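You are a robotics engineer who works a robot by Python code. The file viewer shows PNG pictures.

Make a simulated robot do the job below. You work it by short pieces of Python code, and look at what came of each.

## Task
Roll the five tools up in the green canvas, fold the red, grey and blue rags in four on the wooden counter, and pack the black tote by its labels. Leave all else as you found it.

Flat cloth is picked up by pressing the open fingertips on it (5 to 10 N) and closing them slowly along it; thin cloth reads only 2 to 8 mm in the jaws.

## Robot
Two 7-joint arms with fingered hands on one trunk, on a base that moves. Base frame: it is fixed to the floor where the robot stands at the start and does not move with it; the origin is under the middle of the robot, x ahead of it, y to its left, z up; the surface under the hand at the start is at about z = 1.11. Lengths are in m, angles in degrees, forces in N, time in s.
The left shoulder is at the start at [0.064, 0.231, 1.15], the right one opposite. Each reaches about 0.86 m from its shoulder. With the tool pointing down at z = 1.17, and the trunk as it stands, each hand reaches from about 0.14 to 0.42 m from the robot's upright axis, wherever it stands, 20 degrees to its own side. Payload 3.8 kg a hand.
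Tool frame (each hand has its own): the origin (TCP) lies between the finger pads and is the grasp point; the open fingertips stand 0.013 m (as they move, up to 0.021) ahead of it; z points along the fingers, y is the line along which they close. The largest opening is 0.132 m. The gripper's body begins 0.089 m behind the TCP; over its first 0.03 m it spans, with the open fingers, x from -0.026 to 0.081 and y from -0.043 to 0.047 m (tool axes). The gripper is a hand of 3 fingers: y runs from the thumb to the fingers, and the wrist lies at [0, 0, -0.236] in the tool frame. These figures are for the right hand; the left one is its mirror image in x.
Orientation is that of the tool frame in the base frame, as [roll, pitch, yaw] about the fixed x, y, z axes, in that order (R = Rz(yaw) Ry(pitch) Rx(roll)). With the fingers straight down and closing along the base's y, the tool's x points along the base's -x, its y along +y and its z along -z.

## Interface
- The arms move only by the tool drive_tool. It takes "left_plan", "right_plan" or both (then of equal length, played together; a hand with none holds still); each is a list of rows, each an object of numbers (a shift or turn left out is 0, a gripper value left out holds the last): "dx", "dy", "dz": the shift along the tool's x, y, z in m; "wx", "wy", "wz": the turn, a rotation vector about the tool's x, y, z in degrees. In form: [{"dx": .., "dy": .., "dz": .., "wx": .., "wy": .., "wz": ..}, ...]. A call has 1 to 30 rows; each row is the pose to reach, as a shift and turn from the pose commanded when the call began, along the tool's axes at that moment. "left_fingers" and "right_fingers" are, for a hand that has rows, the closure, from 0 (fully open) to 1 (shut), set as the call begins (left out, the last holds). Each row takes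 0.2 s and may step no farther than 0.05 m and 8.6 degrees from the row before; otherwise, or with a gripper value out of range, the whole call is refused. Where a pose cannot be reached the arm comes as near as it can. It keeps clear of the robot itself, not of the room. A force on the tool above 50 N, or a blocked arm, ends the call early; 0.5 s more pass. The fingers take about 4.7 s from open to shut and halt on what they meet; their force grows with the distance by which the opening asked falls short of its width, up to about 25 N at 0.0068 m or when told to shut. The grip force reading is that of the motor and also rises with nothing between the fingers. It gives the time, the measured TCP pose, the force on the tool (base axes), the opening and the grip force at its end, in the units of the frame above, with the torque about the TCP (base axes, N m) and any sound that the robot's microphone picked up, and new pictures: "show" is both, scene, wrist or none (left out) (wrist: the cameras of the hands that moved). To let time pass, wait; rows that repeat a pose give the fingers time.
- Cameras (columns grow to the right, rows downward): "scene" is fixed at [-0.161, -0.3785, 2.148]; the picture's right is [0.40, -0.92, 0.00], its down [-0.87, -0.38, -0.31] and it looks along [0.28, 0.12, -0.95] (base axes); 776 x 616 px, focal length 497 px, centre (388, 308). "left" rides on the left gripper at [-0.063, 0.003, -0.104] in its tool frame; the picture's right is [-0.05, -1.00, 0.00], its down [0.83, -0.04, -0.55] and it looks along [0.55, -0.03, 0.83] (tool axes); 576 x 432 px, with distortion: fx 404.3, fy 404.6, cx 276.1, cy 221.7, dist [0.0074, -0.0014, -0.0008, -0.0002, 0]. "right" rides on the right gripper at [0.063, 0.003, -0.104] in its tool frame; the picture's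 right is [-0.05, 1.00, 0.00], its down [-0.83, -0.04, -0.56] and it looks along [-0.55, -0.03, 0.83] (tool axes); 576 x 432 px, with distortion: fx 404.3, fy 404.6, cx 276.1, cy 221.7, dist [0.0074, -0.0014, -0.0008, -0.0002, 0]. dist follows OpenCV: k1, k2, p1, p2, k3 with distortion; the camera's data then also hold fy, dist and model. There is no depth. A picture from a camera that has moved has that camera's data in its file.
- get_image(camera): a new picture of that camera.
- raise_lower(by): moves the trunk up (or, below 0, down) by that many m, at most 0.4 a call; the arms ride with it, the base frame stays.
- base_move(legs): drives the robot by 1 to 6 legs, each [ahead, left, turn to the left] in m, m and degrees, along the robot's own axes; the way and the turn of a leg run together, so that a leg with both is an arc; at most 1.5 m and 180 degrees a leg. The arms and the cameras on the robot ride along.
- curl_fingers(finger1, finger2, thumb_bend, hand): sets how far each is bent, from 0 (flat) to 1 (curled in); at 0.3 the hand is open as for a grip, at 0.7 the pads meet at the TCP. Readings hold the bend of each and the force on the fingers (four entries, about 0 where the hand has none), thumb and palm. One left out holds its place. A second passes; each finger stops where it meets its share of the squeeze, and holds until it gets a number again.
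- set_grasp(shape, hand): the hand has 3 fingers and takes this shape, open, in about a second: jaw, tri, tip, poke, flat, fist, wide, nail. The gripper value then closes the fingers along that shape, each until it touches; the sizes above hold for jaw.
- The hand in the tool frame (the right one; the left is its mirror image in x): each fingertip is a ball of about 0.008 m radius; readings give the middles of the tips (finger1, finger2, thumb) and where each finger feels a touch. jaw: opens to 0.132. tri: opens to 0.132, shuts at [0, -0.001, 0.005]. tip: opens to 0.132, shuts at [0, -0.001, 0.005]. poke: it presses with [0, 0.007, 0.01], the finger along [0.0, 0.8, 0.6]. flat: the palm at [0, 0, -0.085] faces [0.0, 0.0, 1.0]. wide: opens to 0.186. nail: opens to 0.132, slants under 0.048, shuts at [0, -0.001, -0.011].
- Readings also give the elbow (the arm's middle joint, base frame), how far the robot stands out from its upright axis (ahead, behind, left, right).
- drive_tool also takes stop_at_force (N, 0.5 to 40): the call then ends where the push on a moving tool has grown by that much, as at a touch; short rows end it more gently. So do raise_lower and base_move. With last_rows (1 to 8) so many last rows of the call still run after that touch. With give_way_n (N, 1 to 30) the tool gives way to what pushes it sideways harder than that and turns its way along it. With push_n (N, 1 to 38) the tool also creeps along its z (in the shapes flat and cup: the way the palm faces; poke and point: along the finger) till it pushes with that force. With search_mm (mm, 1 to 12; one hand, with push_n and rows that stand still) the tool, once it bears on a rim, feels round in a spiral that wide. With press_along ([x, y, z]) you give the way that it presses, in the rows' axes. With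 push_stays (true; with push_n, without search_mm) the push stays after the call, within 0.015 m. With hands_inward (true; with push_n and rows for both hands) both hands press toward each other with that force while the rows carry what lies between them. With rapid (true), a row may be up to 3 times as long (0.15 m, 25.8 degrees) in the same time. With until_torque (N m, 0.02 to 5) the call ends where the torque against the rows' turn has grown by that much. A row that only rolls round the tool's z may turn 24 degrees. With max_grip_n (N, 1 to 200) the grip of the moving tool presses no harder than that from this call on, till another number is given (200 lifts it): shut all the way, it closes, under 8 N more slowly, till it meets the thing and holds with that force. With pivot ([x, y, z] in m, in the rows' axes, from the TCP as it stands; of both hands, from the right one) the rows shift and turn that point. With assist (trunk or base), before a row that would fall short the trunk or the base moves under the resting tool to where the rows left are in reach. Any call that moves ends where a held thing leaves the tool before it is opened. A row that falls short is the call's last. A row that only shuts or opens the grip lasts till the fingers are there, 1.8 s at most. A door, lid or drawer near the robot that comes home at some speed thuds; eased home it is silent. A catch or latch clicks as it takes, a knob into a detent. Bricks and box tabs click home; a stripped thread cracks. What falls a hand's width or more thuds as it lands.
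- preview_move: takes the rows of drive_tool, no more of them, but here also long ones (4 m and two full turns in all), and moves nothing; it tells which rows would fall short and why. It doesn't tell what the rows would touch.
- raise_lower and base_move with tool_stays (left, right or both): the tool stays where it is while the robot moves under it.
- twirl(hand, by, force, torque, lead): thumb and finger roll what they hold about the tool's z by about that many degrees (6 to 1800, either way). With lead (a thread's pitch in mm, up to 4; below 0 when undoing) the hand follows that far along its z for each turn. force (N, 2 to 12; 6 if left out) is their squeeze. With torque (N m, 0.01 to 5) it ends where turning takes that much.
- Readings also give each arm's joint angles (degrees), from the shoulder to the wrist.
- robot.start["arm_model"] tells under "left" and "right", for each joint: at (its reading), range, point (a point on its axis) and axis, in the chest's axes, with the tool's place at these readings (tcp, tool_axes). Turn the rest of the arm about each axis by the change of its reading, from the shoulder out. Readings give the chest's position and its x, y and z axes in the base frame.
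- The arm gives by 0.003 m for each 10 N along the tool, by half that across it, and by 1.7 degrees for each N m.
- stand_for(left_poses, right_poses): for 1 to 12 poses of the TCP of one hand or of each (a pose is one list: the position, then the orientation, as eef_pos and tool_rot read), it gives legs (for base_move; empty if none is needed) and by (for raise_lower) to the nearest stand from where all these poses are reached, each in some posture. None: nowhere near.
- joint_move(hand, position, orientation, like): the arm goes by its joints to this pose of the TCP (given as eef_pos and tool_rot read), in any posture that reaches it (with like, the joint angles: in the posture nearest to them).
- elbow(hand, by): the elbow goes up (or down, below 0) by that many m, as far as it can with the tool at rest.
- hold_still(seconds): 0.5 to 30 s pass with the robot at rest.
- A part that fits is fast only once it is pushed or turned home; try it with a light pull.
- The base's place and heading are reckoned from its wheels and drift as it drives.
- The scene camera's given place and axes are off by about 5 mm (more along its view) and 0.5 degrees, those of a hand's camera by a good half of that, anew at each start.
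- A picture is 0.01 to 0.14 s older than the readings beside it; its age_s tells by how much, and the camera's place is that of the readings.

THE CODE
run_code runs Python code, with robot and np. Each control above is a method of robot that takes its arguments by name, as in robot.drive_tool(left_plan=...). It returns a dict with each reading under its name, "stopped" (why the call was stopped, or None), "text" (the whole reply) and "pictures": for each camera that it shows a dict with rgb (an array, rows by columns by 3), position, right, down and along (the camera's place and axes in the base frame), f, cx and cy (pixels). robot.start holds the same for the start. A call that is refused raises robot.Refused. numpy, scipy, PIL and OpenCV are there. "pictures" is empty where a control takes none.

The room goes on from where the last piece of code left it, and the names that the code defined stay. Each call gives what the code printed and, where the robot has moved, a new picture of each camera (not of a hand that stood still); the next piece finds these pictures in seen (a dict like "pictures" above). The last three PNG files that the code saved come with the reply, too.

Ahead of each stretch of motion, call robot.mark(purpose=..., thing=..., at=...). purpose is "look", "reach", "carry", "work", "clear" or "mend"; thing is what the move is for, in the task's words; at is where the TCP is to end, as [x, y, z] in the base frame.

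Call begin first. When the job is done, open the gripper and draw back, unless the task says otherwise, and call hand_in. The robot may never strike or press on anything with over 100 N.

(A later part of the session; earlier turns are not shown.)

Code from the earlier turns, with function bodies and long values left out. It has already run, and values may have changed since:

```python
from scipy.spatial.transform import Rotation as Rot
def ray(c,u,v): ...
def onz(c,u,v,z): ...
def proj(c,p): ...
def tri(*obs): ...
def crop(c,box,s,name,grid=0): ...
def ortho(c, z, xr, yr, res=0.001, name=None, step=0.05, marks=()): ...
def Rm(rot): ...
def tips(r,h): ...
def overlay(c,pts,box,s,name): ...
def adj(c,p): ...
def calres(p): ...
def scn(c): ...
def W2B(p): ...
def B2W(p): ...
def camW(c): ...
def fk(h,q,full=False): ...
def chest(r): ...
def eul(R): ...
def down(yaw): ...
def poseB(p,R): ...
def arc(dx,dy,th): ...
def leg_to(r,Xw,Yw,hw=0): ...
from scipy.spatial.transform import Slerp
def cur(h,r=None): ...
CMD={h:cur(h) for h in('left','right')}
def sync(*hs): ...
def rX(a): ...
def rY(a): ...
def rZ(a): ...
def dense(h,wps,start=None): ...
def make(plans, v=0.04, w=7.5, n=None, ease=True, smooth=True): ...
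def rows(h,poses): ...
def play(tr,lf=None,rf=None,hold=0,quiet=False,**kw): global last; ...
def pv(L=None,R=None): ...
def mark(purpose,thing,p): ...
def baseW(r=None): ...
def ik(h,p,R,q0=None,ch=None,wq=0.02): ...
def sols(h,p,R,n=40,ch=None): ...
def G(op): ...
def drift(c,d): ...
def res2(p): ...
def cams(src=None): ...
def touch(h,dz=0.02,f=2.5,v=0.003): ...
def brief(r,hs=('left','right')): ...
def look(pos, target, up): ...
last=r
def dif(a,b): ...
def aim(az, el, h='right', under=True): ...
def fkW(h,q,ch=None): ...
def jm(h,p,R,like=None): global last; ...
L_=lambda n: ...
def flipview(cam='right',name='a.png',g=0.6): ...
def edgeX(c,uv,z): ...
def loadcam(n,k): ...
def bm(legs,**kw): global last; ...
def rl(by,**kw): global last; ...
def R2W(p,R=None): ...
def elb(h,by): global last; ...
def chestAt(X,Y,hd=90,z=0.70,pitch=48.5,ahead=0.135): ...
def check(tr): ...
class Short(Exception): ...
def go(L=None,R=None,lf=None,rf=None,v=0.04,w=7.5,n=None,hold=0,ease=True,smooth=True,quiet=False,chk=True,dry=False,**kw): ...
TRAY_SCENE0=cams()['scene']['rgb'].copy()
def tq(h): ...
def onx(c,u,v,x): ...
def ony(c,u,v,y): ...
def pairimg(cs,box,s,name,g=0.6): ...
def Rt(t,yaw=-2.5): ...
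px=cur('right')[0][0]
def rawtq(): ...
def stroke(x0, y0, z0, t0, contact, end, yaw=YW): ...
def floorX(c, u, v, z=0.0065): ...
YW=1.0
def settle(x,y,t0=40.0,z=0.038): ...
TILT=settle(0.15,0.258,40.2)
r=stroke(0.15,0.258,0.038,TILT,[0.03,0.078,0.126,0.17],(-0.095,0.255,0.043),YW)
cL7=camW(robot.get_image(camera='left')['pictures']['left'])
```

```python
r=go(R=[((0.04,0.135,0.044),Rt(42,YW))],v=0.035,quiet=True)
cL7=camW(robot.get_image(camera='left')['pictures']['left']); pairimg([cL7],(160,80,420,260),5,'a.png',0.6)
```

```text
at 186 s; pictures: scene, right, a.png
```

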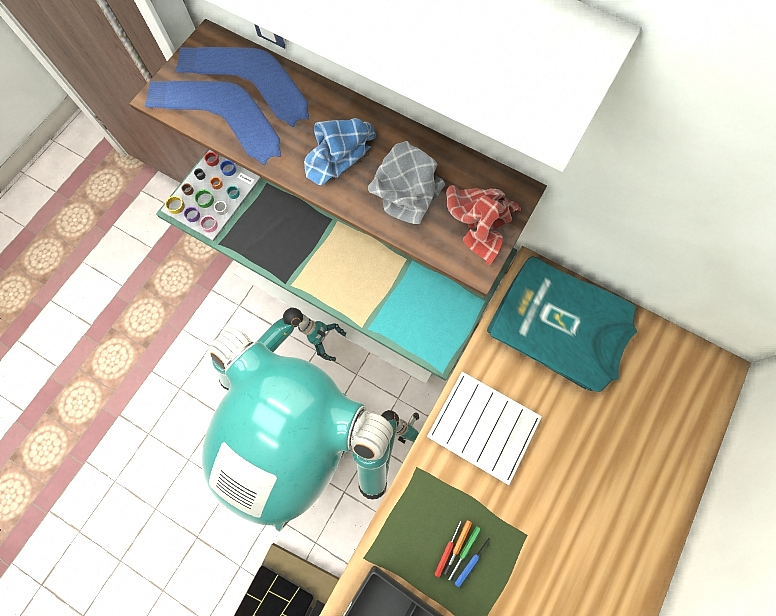

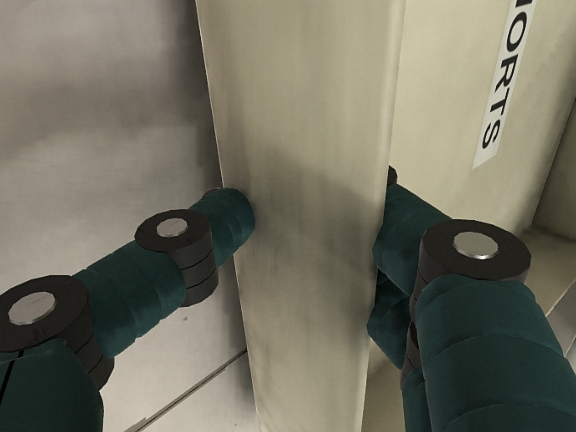

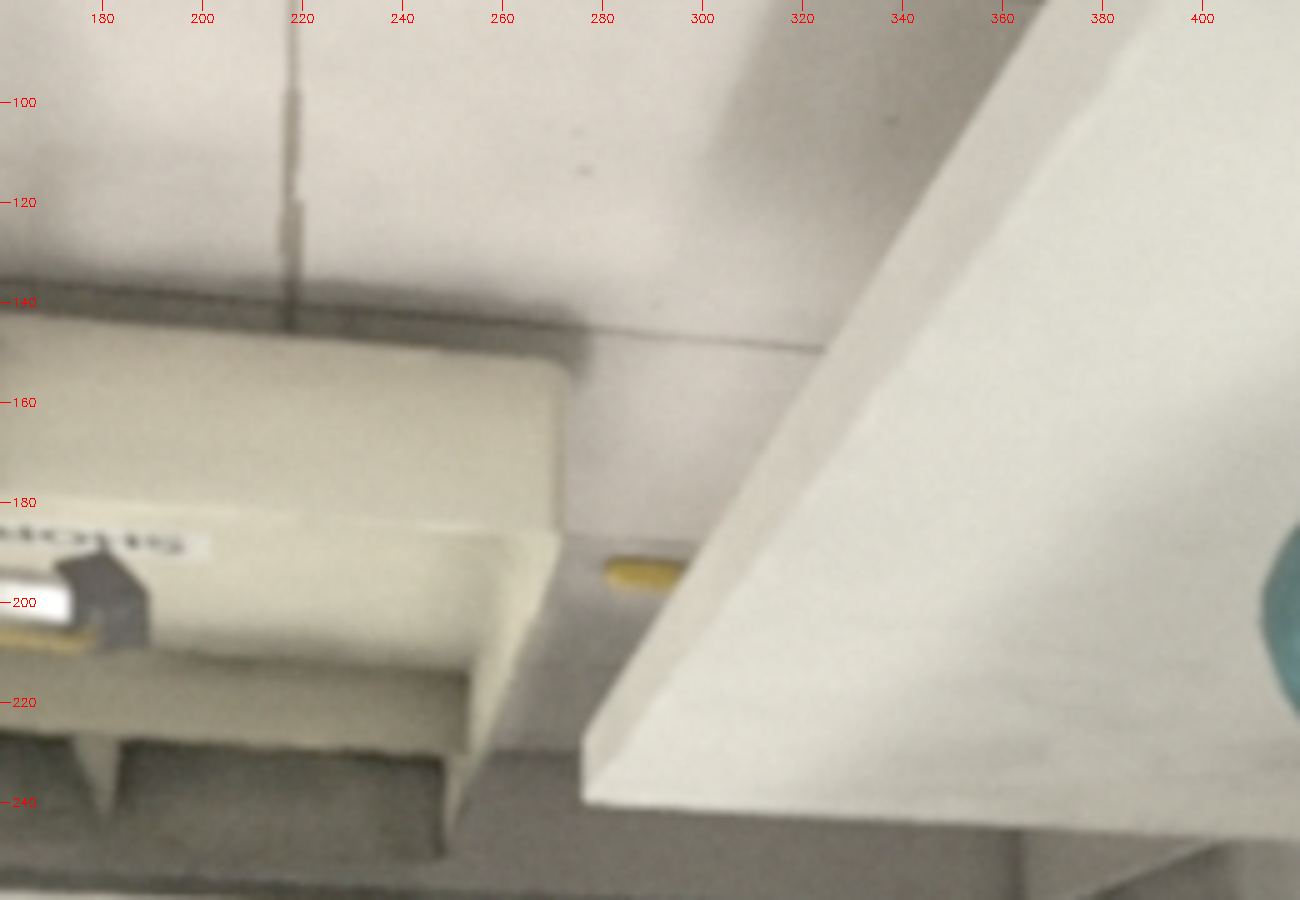

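```python
print(onz(cL7,281,194,0.0065))
r=go(R=[((0.09,0.22,0.044),Rt(41.5,YW)),((0.13,0.258,0.042),Rt(40.2,YW))],v=0.03,hold=2,quiet=True); T0=rawtq(); F0=last['right_wrist_force'][2]
for z,t in [(0.038,39.6),(0.036,39.3),(0.0345,39.1),(0.033,39.0),(0.0315,39.0)]:
    r=go(R=[((0.13,0.258,z),Rt(t,YW))],n=1,hold=2,quiet=True); dF=r['right_wrist_force'][2]-F0; print(z,t,(rawtq()-T0).round(2),round(dF,2))
    if dF>1.0 or T0[1]-rawtq()[1]>0.25: break
print(z,t)
```

```text
[0.2808 0.3908 0.0065]
0.038 39.6 [ 0.05 -0.04 -0.01] -0.2
0.036 39.3 [ 0.03 -0.05  0.03] -0.3
0.0345 39.1 [ 0.06 -0.13  0.05] 0.0
0.033 39.0 [ 0.27 -0.33 -0.05] 2.1
0.033 39.0
at 195 s; pictures: scene, right
```

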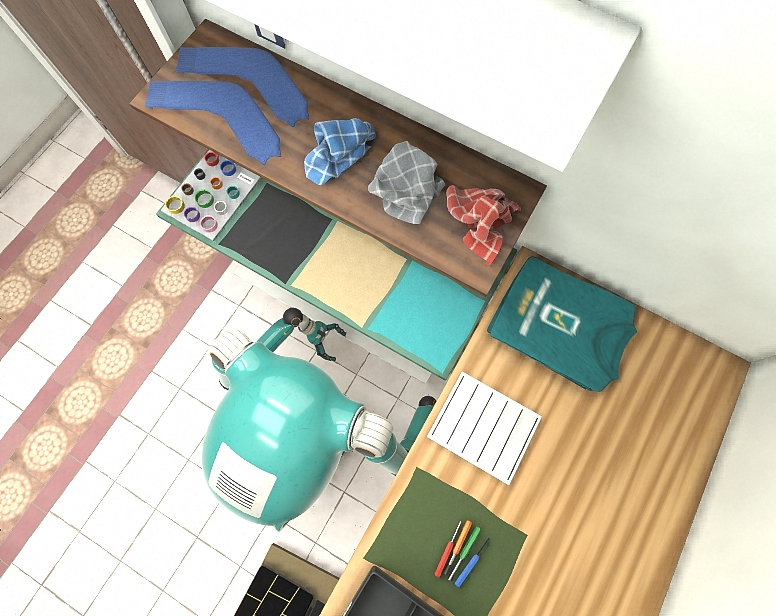

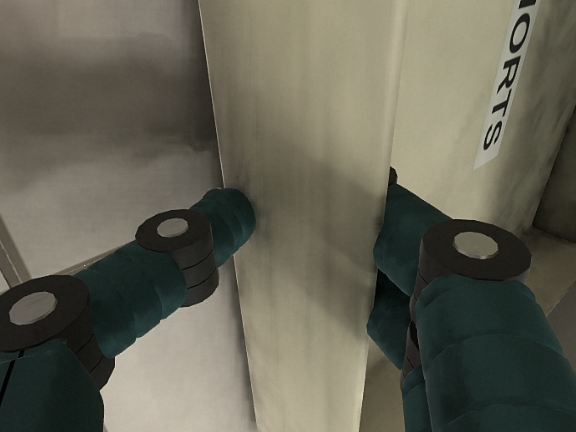

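```python
r=stroke(0.13,0.258,0.033,39.0,[0.03,0.078,0.126,0.16],(-0.10,0.255,0.044),YW)
r=go(R=[((-0.05,0.2,0.046),Rt(42,YW)),((0.04,0.08,0.046),Rt(42,YW))],v=0.03,quiet=True)
cL7=camW(robot.get_image(camera='left')['pictures']['left']); pairimg([cL7],(160,40,420,240),5,'a.png',0.7)
```

```text
t=196.6 
  R p=[-0.0997  0.2553  0.0434] z=[ 0.67  0.02 -0.74] y=[0.74 0.01 0.67] F=[ 0.2 -1.2 -8.9] open=0.0043 grip=25.2 ff=[26.4, 18.8, 0.1, 0.0, 48.7] q=[43, 4, -16, 69, -40, -87, 128]
at 199 s; pictures: scene, right, a.png
```

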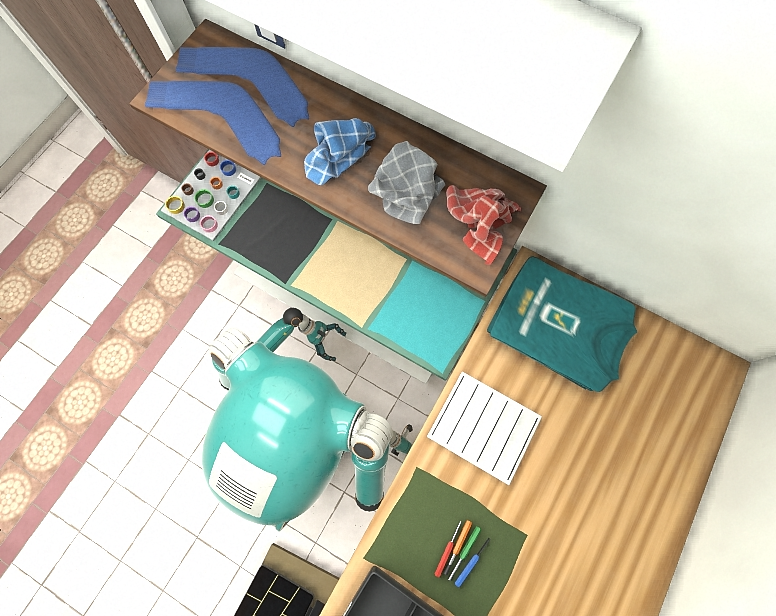

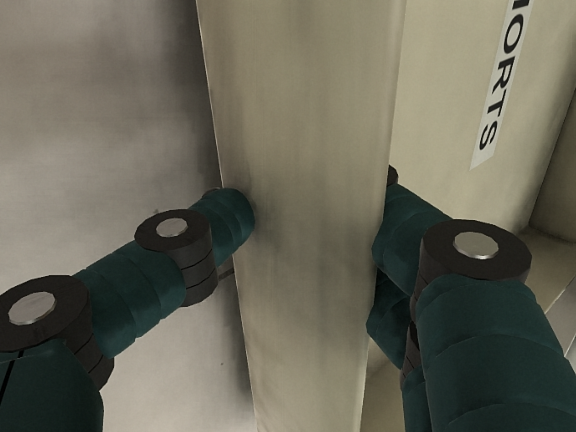

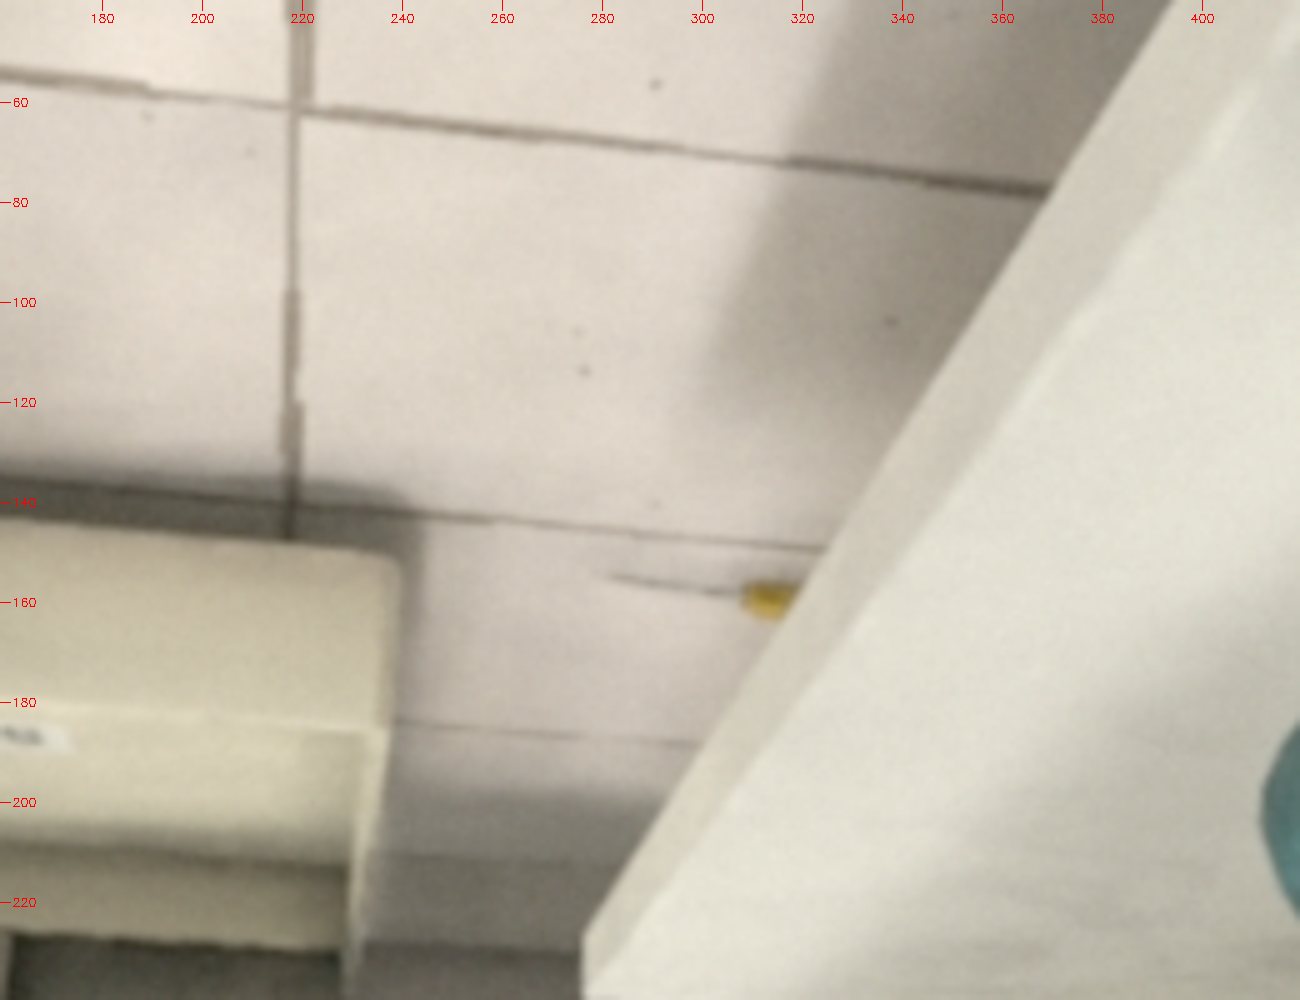

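```python
print(onz(cL7,308,159,0.0065),onz(cL7,282,155,0.0065))
mark('mend','tray, back to its shelf',[-0.30,0.11,0.03])
r=bm([leg_to(last,-0.55,-0.25,90.5)])
pL,RL=R2W((0.24,0.32,0.235),rY(-12)@down(140))
Rmid=Slerp([0,1],Rot.from_matrix([CMD['left'][1],RL]))(0.5).as_matrix()
r=go(L=[((-0.76,0.11,0.235),Rmid),(pL,RL)],R=[((-0.22,0.04,0.044),Rt(41.5,1.4)),((-0.30,0.11,0.04),Rt(41,1.4))],v=0.03); print(tq('right'))
r=go(R=[((-0.30,0.11,0.034),Rt(34,1.4)),((-0.30,0.11,0.026),Rt(28,1.4))],v=0.005,w=3,hold=1); print(tq('right'))
```

```text
[0.0838 0.4039 0.0065] [0.0778 0.3571 0.0065]
t=201.6 
  L p=[-0.62    0.1381  0.2547] z=[ 0.66  0.09 -0.75] y=[ 0.13 -0.99 -0.  ] F=[-0.2 -0.2  0.1] open=0.0892 grip=0.1 ff=[0.0, 0.1, 0.0, 0.0, 0.1] q=[29, 13, -2, 124, -135, 86, 25]
  R p=[-0.1445 -0.0506  0.0453] z=[ 0.67  0.02 -0.74] y=[0.74 0.01 0.67] F=[ 0.4 -0.9 -9.2] open=0.0045 grip=25.0 ff=[24.3, 20.6, 0.0, 0.1, 48.3] q=[13, 16, -13, 88, -38, -73, 130]
base (array([-0.5484, -0.2463]), np.float64(90.16927540719963)) elbows [-0.85 -0.17  0.39] [-0.23 -0.26  0.43] [0.46, 0.3, 0.36, 0.43]
t=204.6 
  L p=[-0.8693 -0.0076  0.2355] z=[-0.    0.21 -0.98] y=[-0.64 -0.75 -0.16] F=[0.2 0.3 0. ] open=0.0892 grip=0.1 ff=[0.0, 0.1, 0.1, 0.0, 0.0] q=[-10, 36, 1, 141, -164, 67, -13]
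  R p=[-0.3008  0.1107  0.0399] z=[ 0.66  0.02 -0.75] y=[0.75 0.02 0.66] F=[ 0.  -1.1 -8.7] open=0.0045 grip=25.0 ff=[23.6, 19.9, 0.0, 0.1, 46.4] q=[41, 3, -16, 69, -41, -86, 128]
[-0.04  2.04  0.12]
t=206.3 
  R p=[-0.2997  0.1098  0.0277] z=[ 0.52  0.02 -0.85] y=[0.85 0.02 0.52] F=[-0.6 -0.7 -5. ] open=0.0018 grip=25.2 ff=[10.7, 9.9, 0.0, 0.0, 21.0] q=[38, 5, -13, 76, -32, -80, 123]
[0.04 0.05 0.05]
at 206 s; pictures: scene, right, left
```

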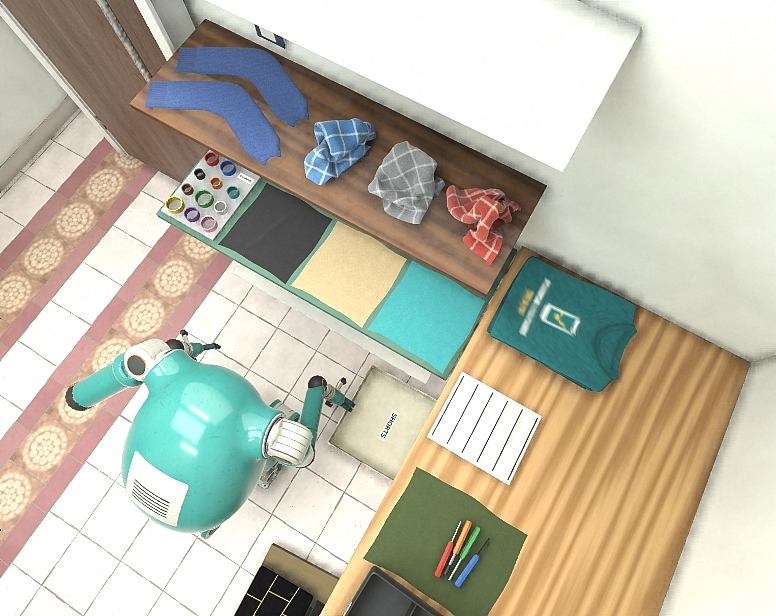

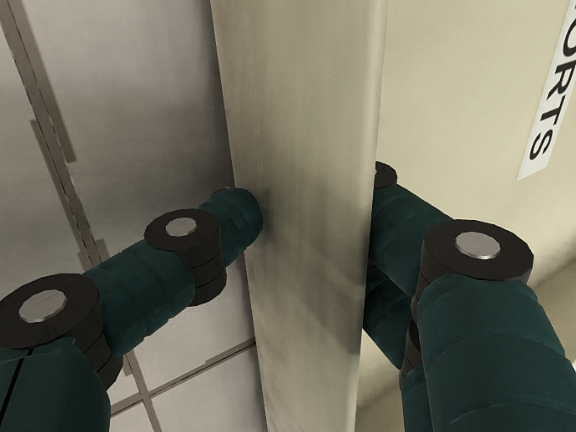

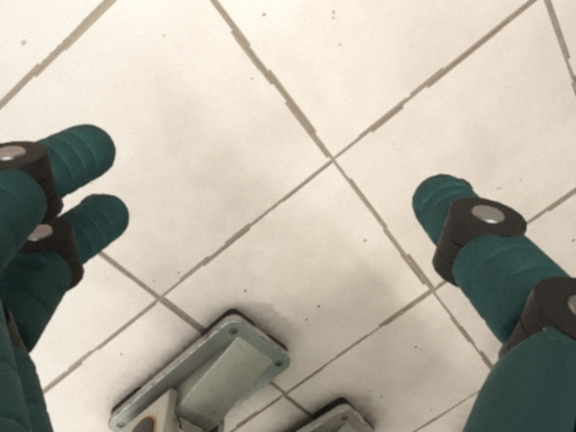

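```python
r=go(R=[((-0.30,0.11,0.0215),Rt(29,1.4))],n=2,hold=1)
r=go(R=[None],rf=G(0.03),n=1,quiet=True)
Rw2=rZ(1.4)@rX(28)@down(90)
r=go(R=[((-0.308,0.11,0.088),Rt(28,1.4)),((-0.19,0.02,0.125),rY(-14)@rX(14)@down(46)),((-0.04,-0.075,0.11),Rw2)],rf=G(0.04)); print(B2W(r['right_elbow']).round(2))
```

```text
t=207.3 
  R p=[-0.3     0.1097  0.0233] z=[ 0.54  0.01 -0.84] y=[0.84 0.02 0.54] F=[-0.5 -0.9 -5. ] open=0.0018 grip=25.4 ff=[10.9, 10.0, 0.1, 0.0, 21.4] q=[39, 4, -14, 73, -33, -80, 124]
t=213.2 
  R p=[-0.0406 -0.0744  0.1105] z=[-0.01  0.47 -0.88] y=[-0.02  0.88  0.47] F=[ 0.2 -0.1 -1.4] open=0.0400 grip=0.0 ff=[0.0, 0.1, 0.1, 0.0, 0.0] q=[-14, 46, -2, 90, -30, 4, 75]
[-0.07 -0.3   0.59]
at 213 s; pictures: scene, right
```

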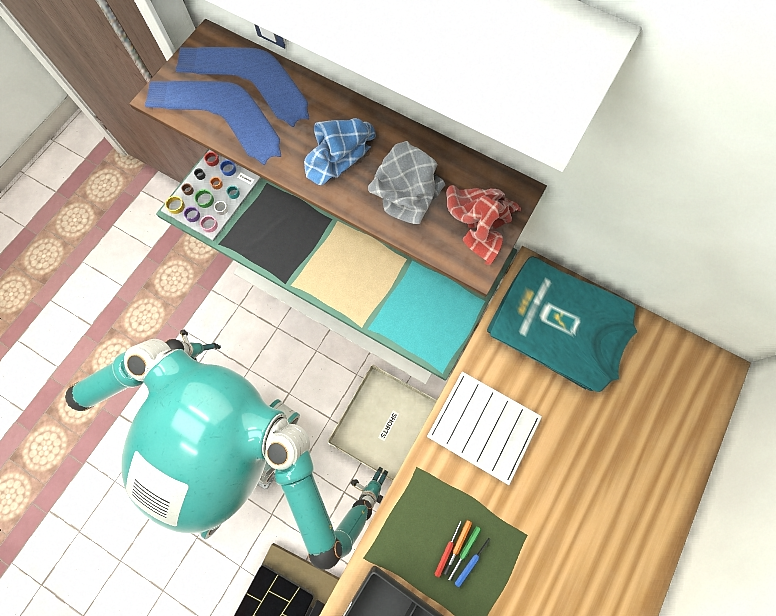

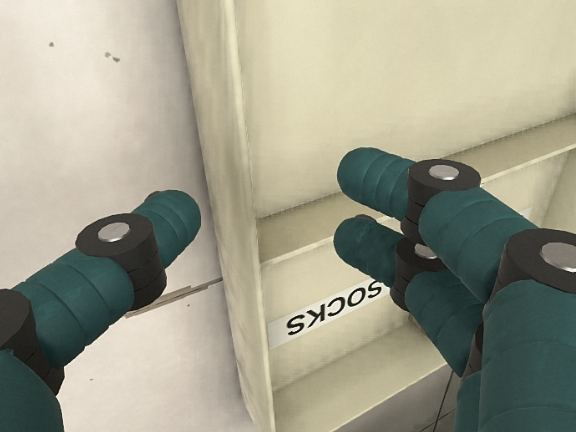

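```python
cB=cams()['right']
print([onz(cB,*uv,0.061).round(4) for uv in [(228,2),(251,200),(270,420)]],'divider',onz(cB,262,264,0.055),onz(cB,560,152,0.055),'base',onz(cB,177,2,0),onz(cB,240,390,0))
```

```text
[array([-0.0905, -0.0643,  0.061 ]), array([-0.0135, -0.0615,  0.061 ]), array([ 0.1581, -0.0598,  0.061 ])] divider [ 0.0293 -0.0556  0.055 ] [0.0237 0.1881 0.055 ] base [-0.087  -0.0646  0.    ] [ 0.2036 -0.0593  0.    ]
at 213 s; pictures: none, as the robot has not moved
```

```python
r=go(R=[((-0.039,-0.064,0.075),Rw2),((-0.039,-0.0615,0.045),Rw2)],rf=G(0.02),v=0.02,quiet=True)
r=go(R=[((-0.039,-0.0605,0.0205),Rw2)],v=0.005,ease=False,stop_at_force=3)
if cur('right')[0][2]<0.025:
    r=go(R=[((-0.039,-0.0605,0.019),Rw2)],rf=1.0,n=1,hold=4)
    Rc_=rZ(1.4)@rX(42)@down(90)
    r=go(R=[((-0.045,-0.062,0.04),rZ(1.4)@rX(37)@down(90)),((-0.10,-0.075,0.075),Rc_)],v=0.02,w=4,hold=1); print(tq('right'))
    cB=cams({'right':robot.get_image(camera='right')['pictures']['right']})['right']
```

```text
t=216.0 
  R p=[-0.0393 -0.0597  0.0211] z=[-0.01  0.47 -0.88] y=[-0.02  0.88  0.47] F=[ 0.2 -0.3 -1. ] open=0.0205 grip=0.1 ff=[0.0, 0.0, 0.0, 0.0, 0.0] q=[2, 37, -3, 66, -32, 13, 68]
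t=218.1 
  R p=[-0.0394 -0.0614  0.0188] z=[-0.01  0.47 -0.88] y=[-0.02  0.88  0.47] F=[ 0.2 -0.2 -2.4] open=0.0020 grip=25.0 ff=[10.5, 11.0, 0.0, 0.0, 21.4] q=[3, 37, -3, 66, -32, 13, 68]
t=220.1 
  R p=[-0.0983 -0.0782  0.0757] z=[-0.01  0.64 -0.77] y=[-0.01  0.77  0.64] F=[  3.2   1.  -10.2] open=0.0032 grip=25.3 ff=[25.3, 13.9, 0.1, 0.0, 40.1] q=[-8, 21, 10, 80, -35, 19, 55]
[-1.43  0.15 -0.25]
at 220 s; pictures: scene, right
```

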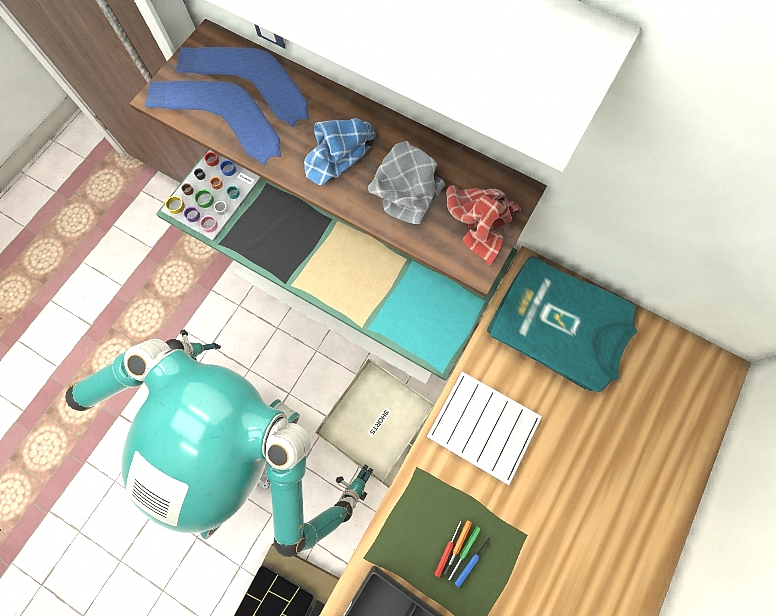

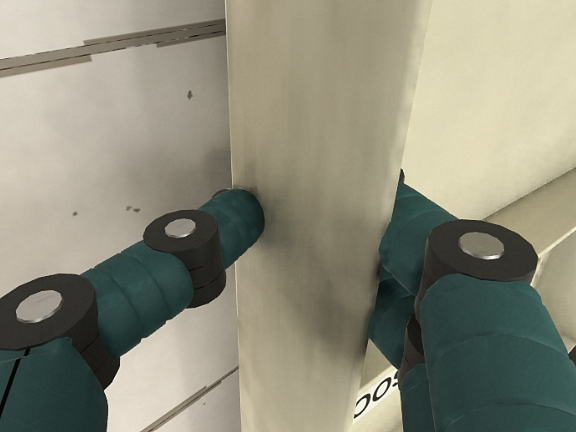

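```python
r=robot.hold_still(seconds=0.5); last=r; brief(r,['right']); print(tq('right'))
cB=camW(robot.get_image(camera='right')['pictures']['right']); crop(cB,(180,0,576,432),2.6,'a.png',20)
Sc=cams({'scene':robot.get_image(camera='scene')['pictures']['scene']})['scene']; crop(Sc,(280,330,460,520),5,'b.png',10)
```

```text
t=220.6 
  R p=[-0.0983 -0.0773  0.0755] z=[-0.01  0.63 -0.77] y=[-0.01  0.77  0.63] F=[ 2.2  0.7 -9.9] open=0.0032 grip=24.8 ff=[25.5, 13.8, 0.0, 0.0, 39.8] q=[-8, 21, 10, 80, -36, 18, 56]
[-1.32  0.19 -0.31]
at 221 s; pictures: scene, a.png, b.png
```

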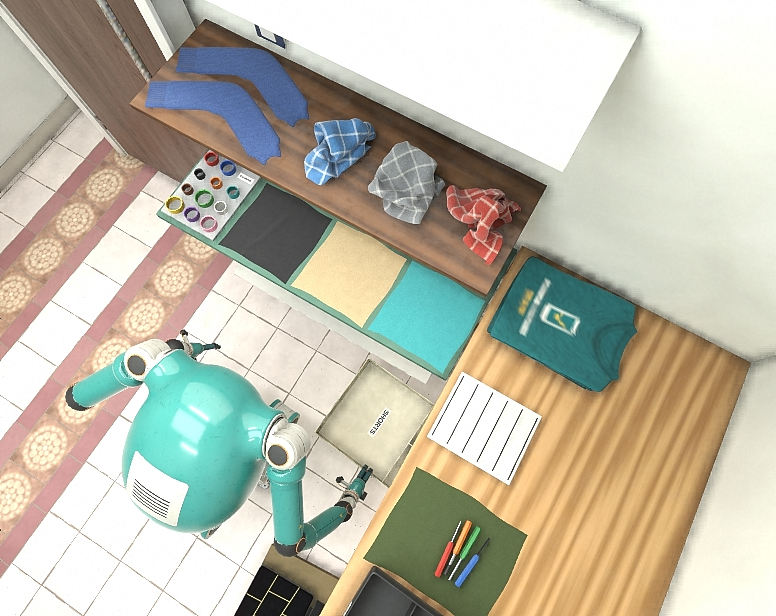

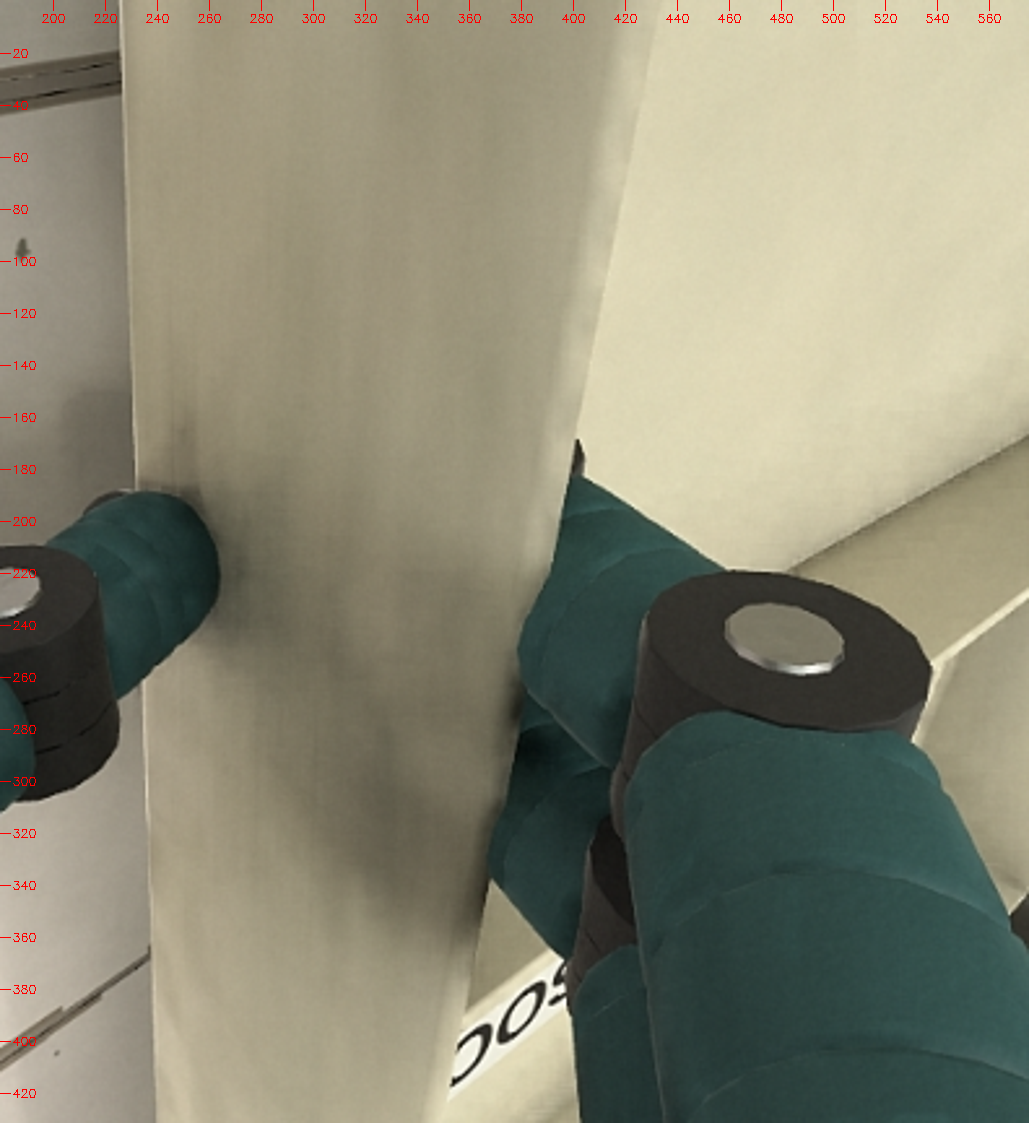

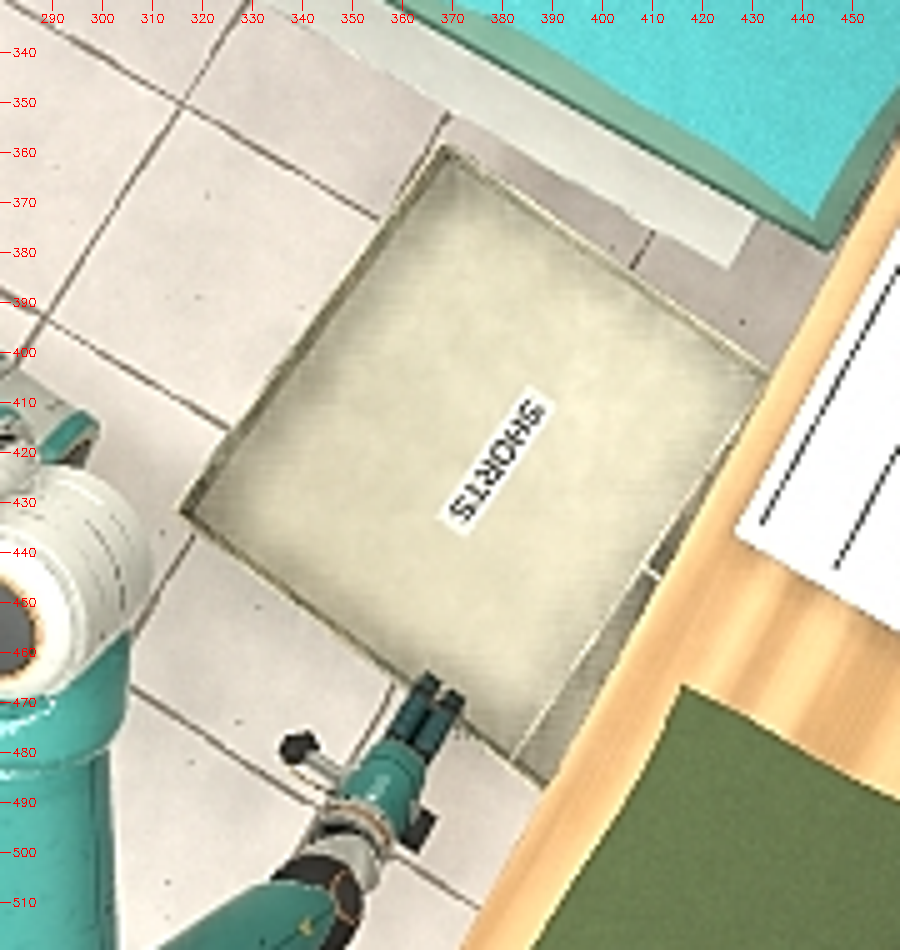

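```python
def vdir(c,l1,l2):
    n=[np.cross(ray(c,*a)[1],ray(c,*b)[1]) for a,b in (l1,l2)]; d=np.cross(*n); return d/np.linalg.norm(d)
print(vdir(cB,((432,0),(352,432)),((227,0),(240,432))), vdir(cB,((484,218),(574,168)),((356,393),(574,228))))
print([onz(Sc,*uv,0.115).round(3) for uv in [(368,358.5),(315.5,432),(433,405),(389,486)]])
```

```text
[-0.9949  0.099  -0.0208] [-0.0856 -0.9959 -0.0278]
[array([-0.311,  0.301,  0.115]), array([-0.342, -0.058,  0.115]), array([0.013, 0.267, 0.115]), array([ 0.012, -0.088,  0.115])]
at 221 s; pictures: none, as the robot has not moved
```

```python
Rc_=rZ(7.5)@rX(42)@down(90)
mark('mend','tray, back to its shelf',[-0.326,0.34,0.213])
r=go(R=[((-0.10,-0.08,0.14),Rc_),((-0.10,-0.08,0.24),Rc_)],v=0.02,hold=1); print(tq('right'),B2W(r['right_elbow']).round(2))
Sc=cams({'scene':robot.get_image(camera='scene')['pictures']['scene']})['scene']
cB=camW(robot.get_image(camera='right')['pictures']['right'])
```

```text
t=223.9 
  R p=[-0.1003 -0.0805  0.2396] z=[-0.08  0.63 -0.77] y=[-0.1   0.76  0.64] F=[  0.4   0.2 -10.2] open=0.0040 grip=25.2 ff=[20.6, 21.4, 0.1, 0.0, 43.5] q=[-34, 34, 12, 113, -31, 12, 62]
[-1.53 -0.1   0.1 ] [-0.13 -0.38  0.67]
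at 224 s; pictures: scene, right
```

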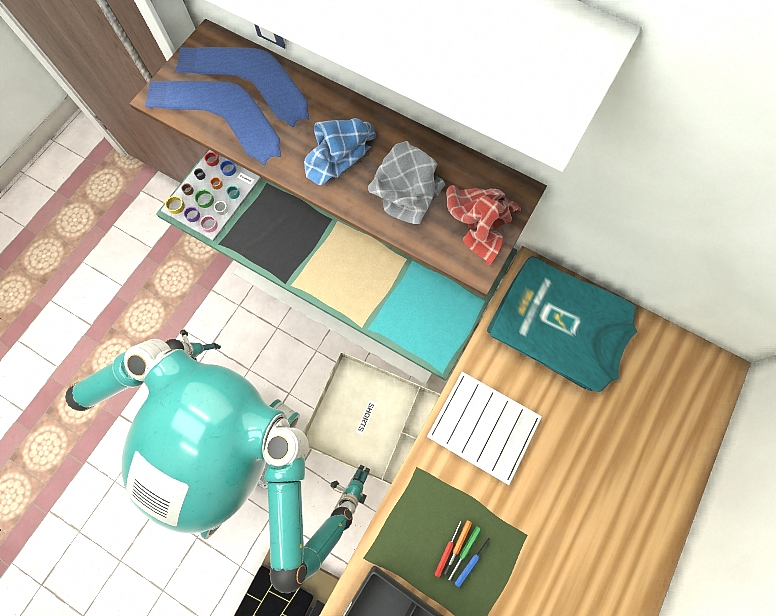

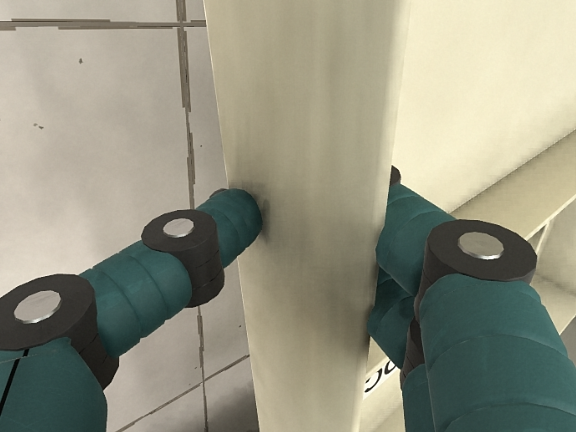

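```python
a=vdir(cB,((410,0),(360,432)),((205,0),(260,432))); b=vdir(cB,((455,212),(574,131)),((370,368),(574,192))); print(a,b)
b=b*np.sign(b[1]); a=a*np.sign(a[0]); print('pitch',np.degrees(b[2]),'roll',np.degrees(a[2]))
zfar=0.2396-0.02+0.35*b[2]-0.25*abs(a[2]); print('lowest far corner',zfar)
if zfar>0.20:
    Rc_=rZ(0.6)@rX(42.5)@down(90)
    r=go(R=[((-0.10,-0.06,0.243),rZ(3)@rX(42.5)@down(90)),((-0.115,0.03,0.243),Rc_),((-0.19,0.12,0.243),Rc_),((-0.29,0.21,0.243),Rc_),((-0.326,0.30,0.235),Rc_)],v=0.022,hold=1); print(tq('right'))
```

```text
[-0.9929 -0.118  -0.0114] [ 0.1354 -0.9907 -0.0112]
pitch 0.6423914783564992 roll 0.6510071251830029
lowest far corner 0.22068359178732963
t=229.7 
  R p=[-0.3278  0.3008  0.234 ] z=[-0.    0.68 -0.74] y=[-0.01  0.74  0.68] F=[  0.5  -0.4 -10. ] open=0.0040 grip=25.2 ff=[19.7, 19.5, 0.0, 0.0, 40.9] q=[40, 44, -26, 117, -6, -62, 56]
[-1.34  0.06  0.02]
at 230 s; pictures: scene, right
```

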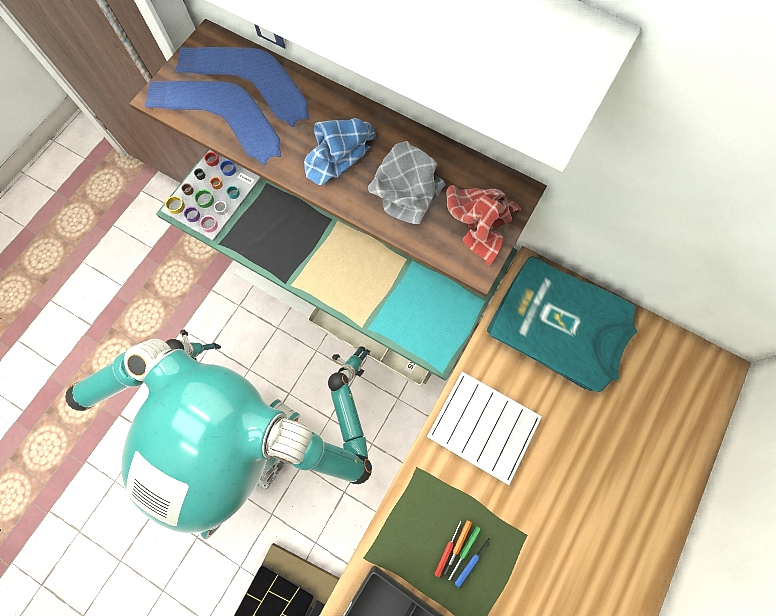

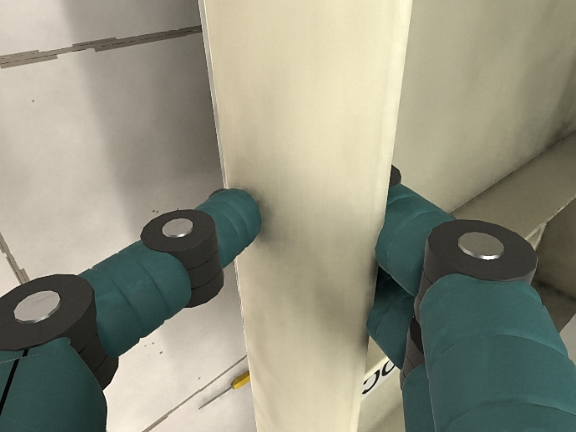

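```python
r=go(R=[((-0.326,0.33,0.226),rZ(0.6)@rX(40)@down(90)),((-0.326,0.338,0.219),rZ(0.6)@rX(33)@down(90)),((-0.326,0.338,0.2125),rZ(0.6)@rX(30)@down(90))],v=0.008,w=3,hold=1); print(tq('right'))
Sc=robot.get_image(camera='scene')['pictures']['scene']
pairimg([{'rgb':TRAY_SCENE0},Sc],(290,285,450,400),6,'a.png',1)
```

```text
t=232.3 
  R p=[-0.3268  0.3389  0.2122] z=[-0.    0.51 -0.86] y=[-0.01  0.86  0.51] F=[ 0.1  0.4 -5.7] open=0.0018 grip=25.2 ff=[10.9, 11.1, 0.0, 0.1, 21.4] q=[52, 44, -26, 106, 13, -68, 48]
[-0.05  0.01  0.01]
at 232 s; pictures: scene, right, a.png
```

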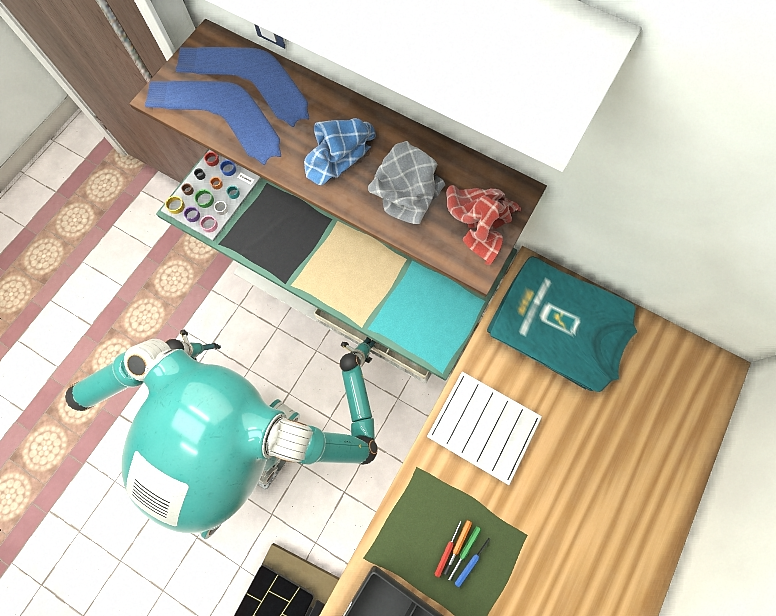

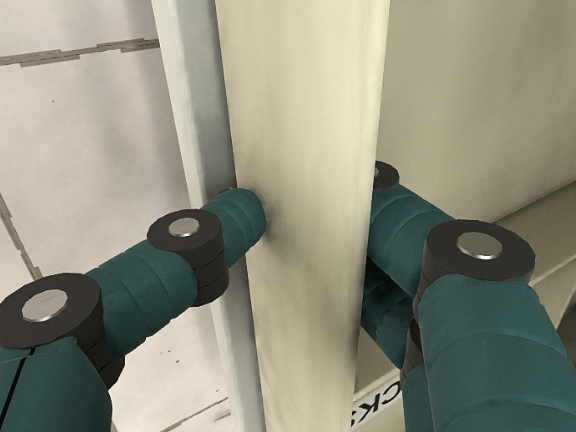

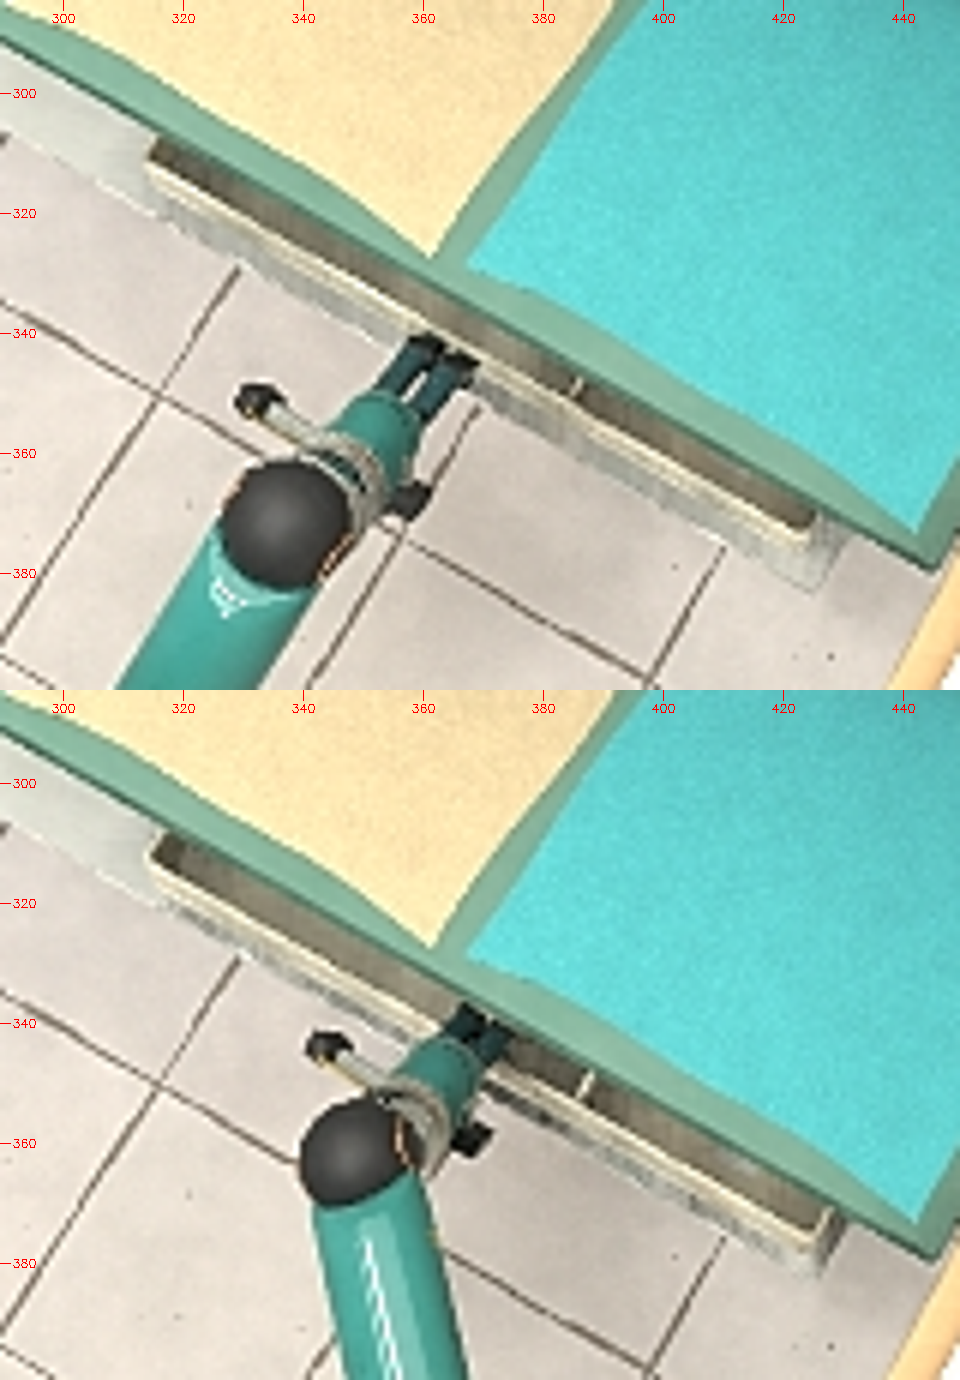

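```python
Rr=rZ(0.6)@rX(29)@down(90)
r=go(R=[((-0.332,0.342,0.2095),Rr)],n=2,hold=1,quiet=True)
mark('clear','tray',[-0.33,0.29,0.29])
r=go(R=[None],rf=G(0.026),n=1,quiet=True)
r=go(R=[((-0.332,0.336,0.265),Rr),((-0.32,0.285,0.29),Rr)],rf=G(0.034),v=0.025,quiet=True)
mark('mend','yellow tool',[0.10,0.43,0.013])
r=go(R=[((-0.22,0.22,0.21),rX(20)@down(135)),((-0.10,0.17,0.13),rX(10)@down(180))],rf=G(0.04)); print(B2W(r['right_elbow']).round(2))
r=bm([leg_to(last,-0.35,-0.095,90)])
```

```text
t=240.1 
  R p=[-0.0998  0.1693  0.1303] z=[ 0.    0.17 -0.99] y=[-1. -0. -0.] F=[-0.2 -0.  -1. ] open=0.0395 grip=0.1 ff=[0.0, 0.0, 0.1, 0.0, 0.0] q=[42, 83, -50, 98, 46, -32, -40]
[-0.01 -0.02  0.6 ]
t=242.5 
  L p=[-0.6681  0.1394  0.2349] z=[ 0.    0.21 -0.98] y=[-0.64 -0.75 -0.16] F=[0.1 0.2 0.1] open=0.0892 grip=0.2 ff=[0.0, 0.1, 0.0, 0.0, 0.0] q=[-10, 36, 1, 141, -164, 67, -13]
  R p=[0.1026 0.3105 0.1307] z=[ 0.01  0.17 -0.99] y=[-1.    0.01 -0.  ] F=[-0.3  0.2 -1.1] open=0.0395 grip=0.1 ff=[0.0, 0.0, 0.0, 0.0, 0.0] q=[42, 83, -50, 98, 46, -32, -39]
base (array([-0.3478, -0.1044]), np.float64(89.96927540719963)) elbows [-0.78 -0.17  0.55] [0.2  0.12 0.6 ] [0.44, 0.3, 0.51, 0.61]
at 243 s; pictures: scene, right, left
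```

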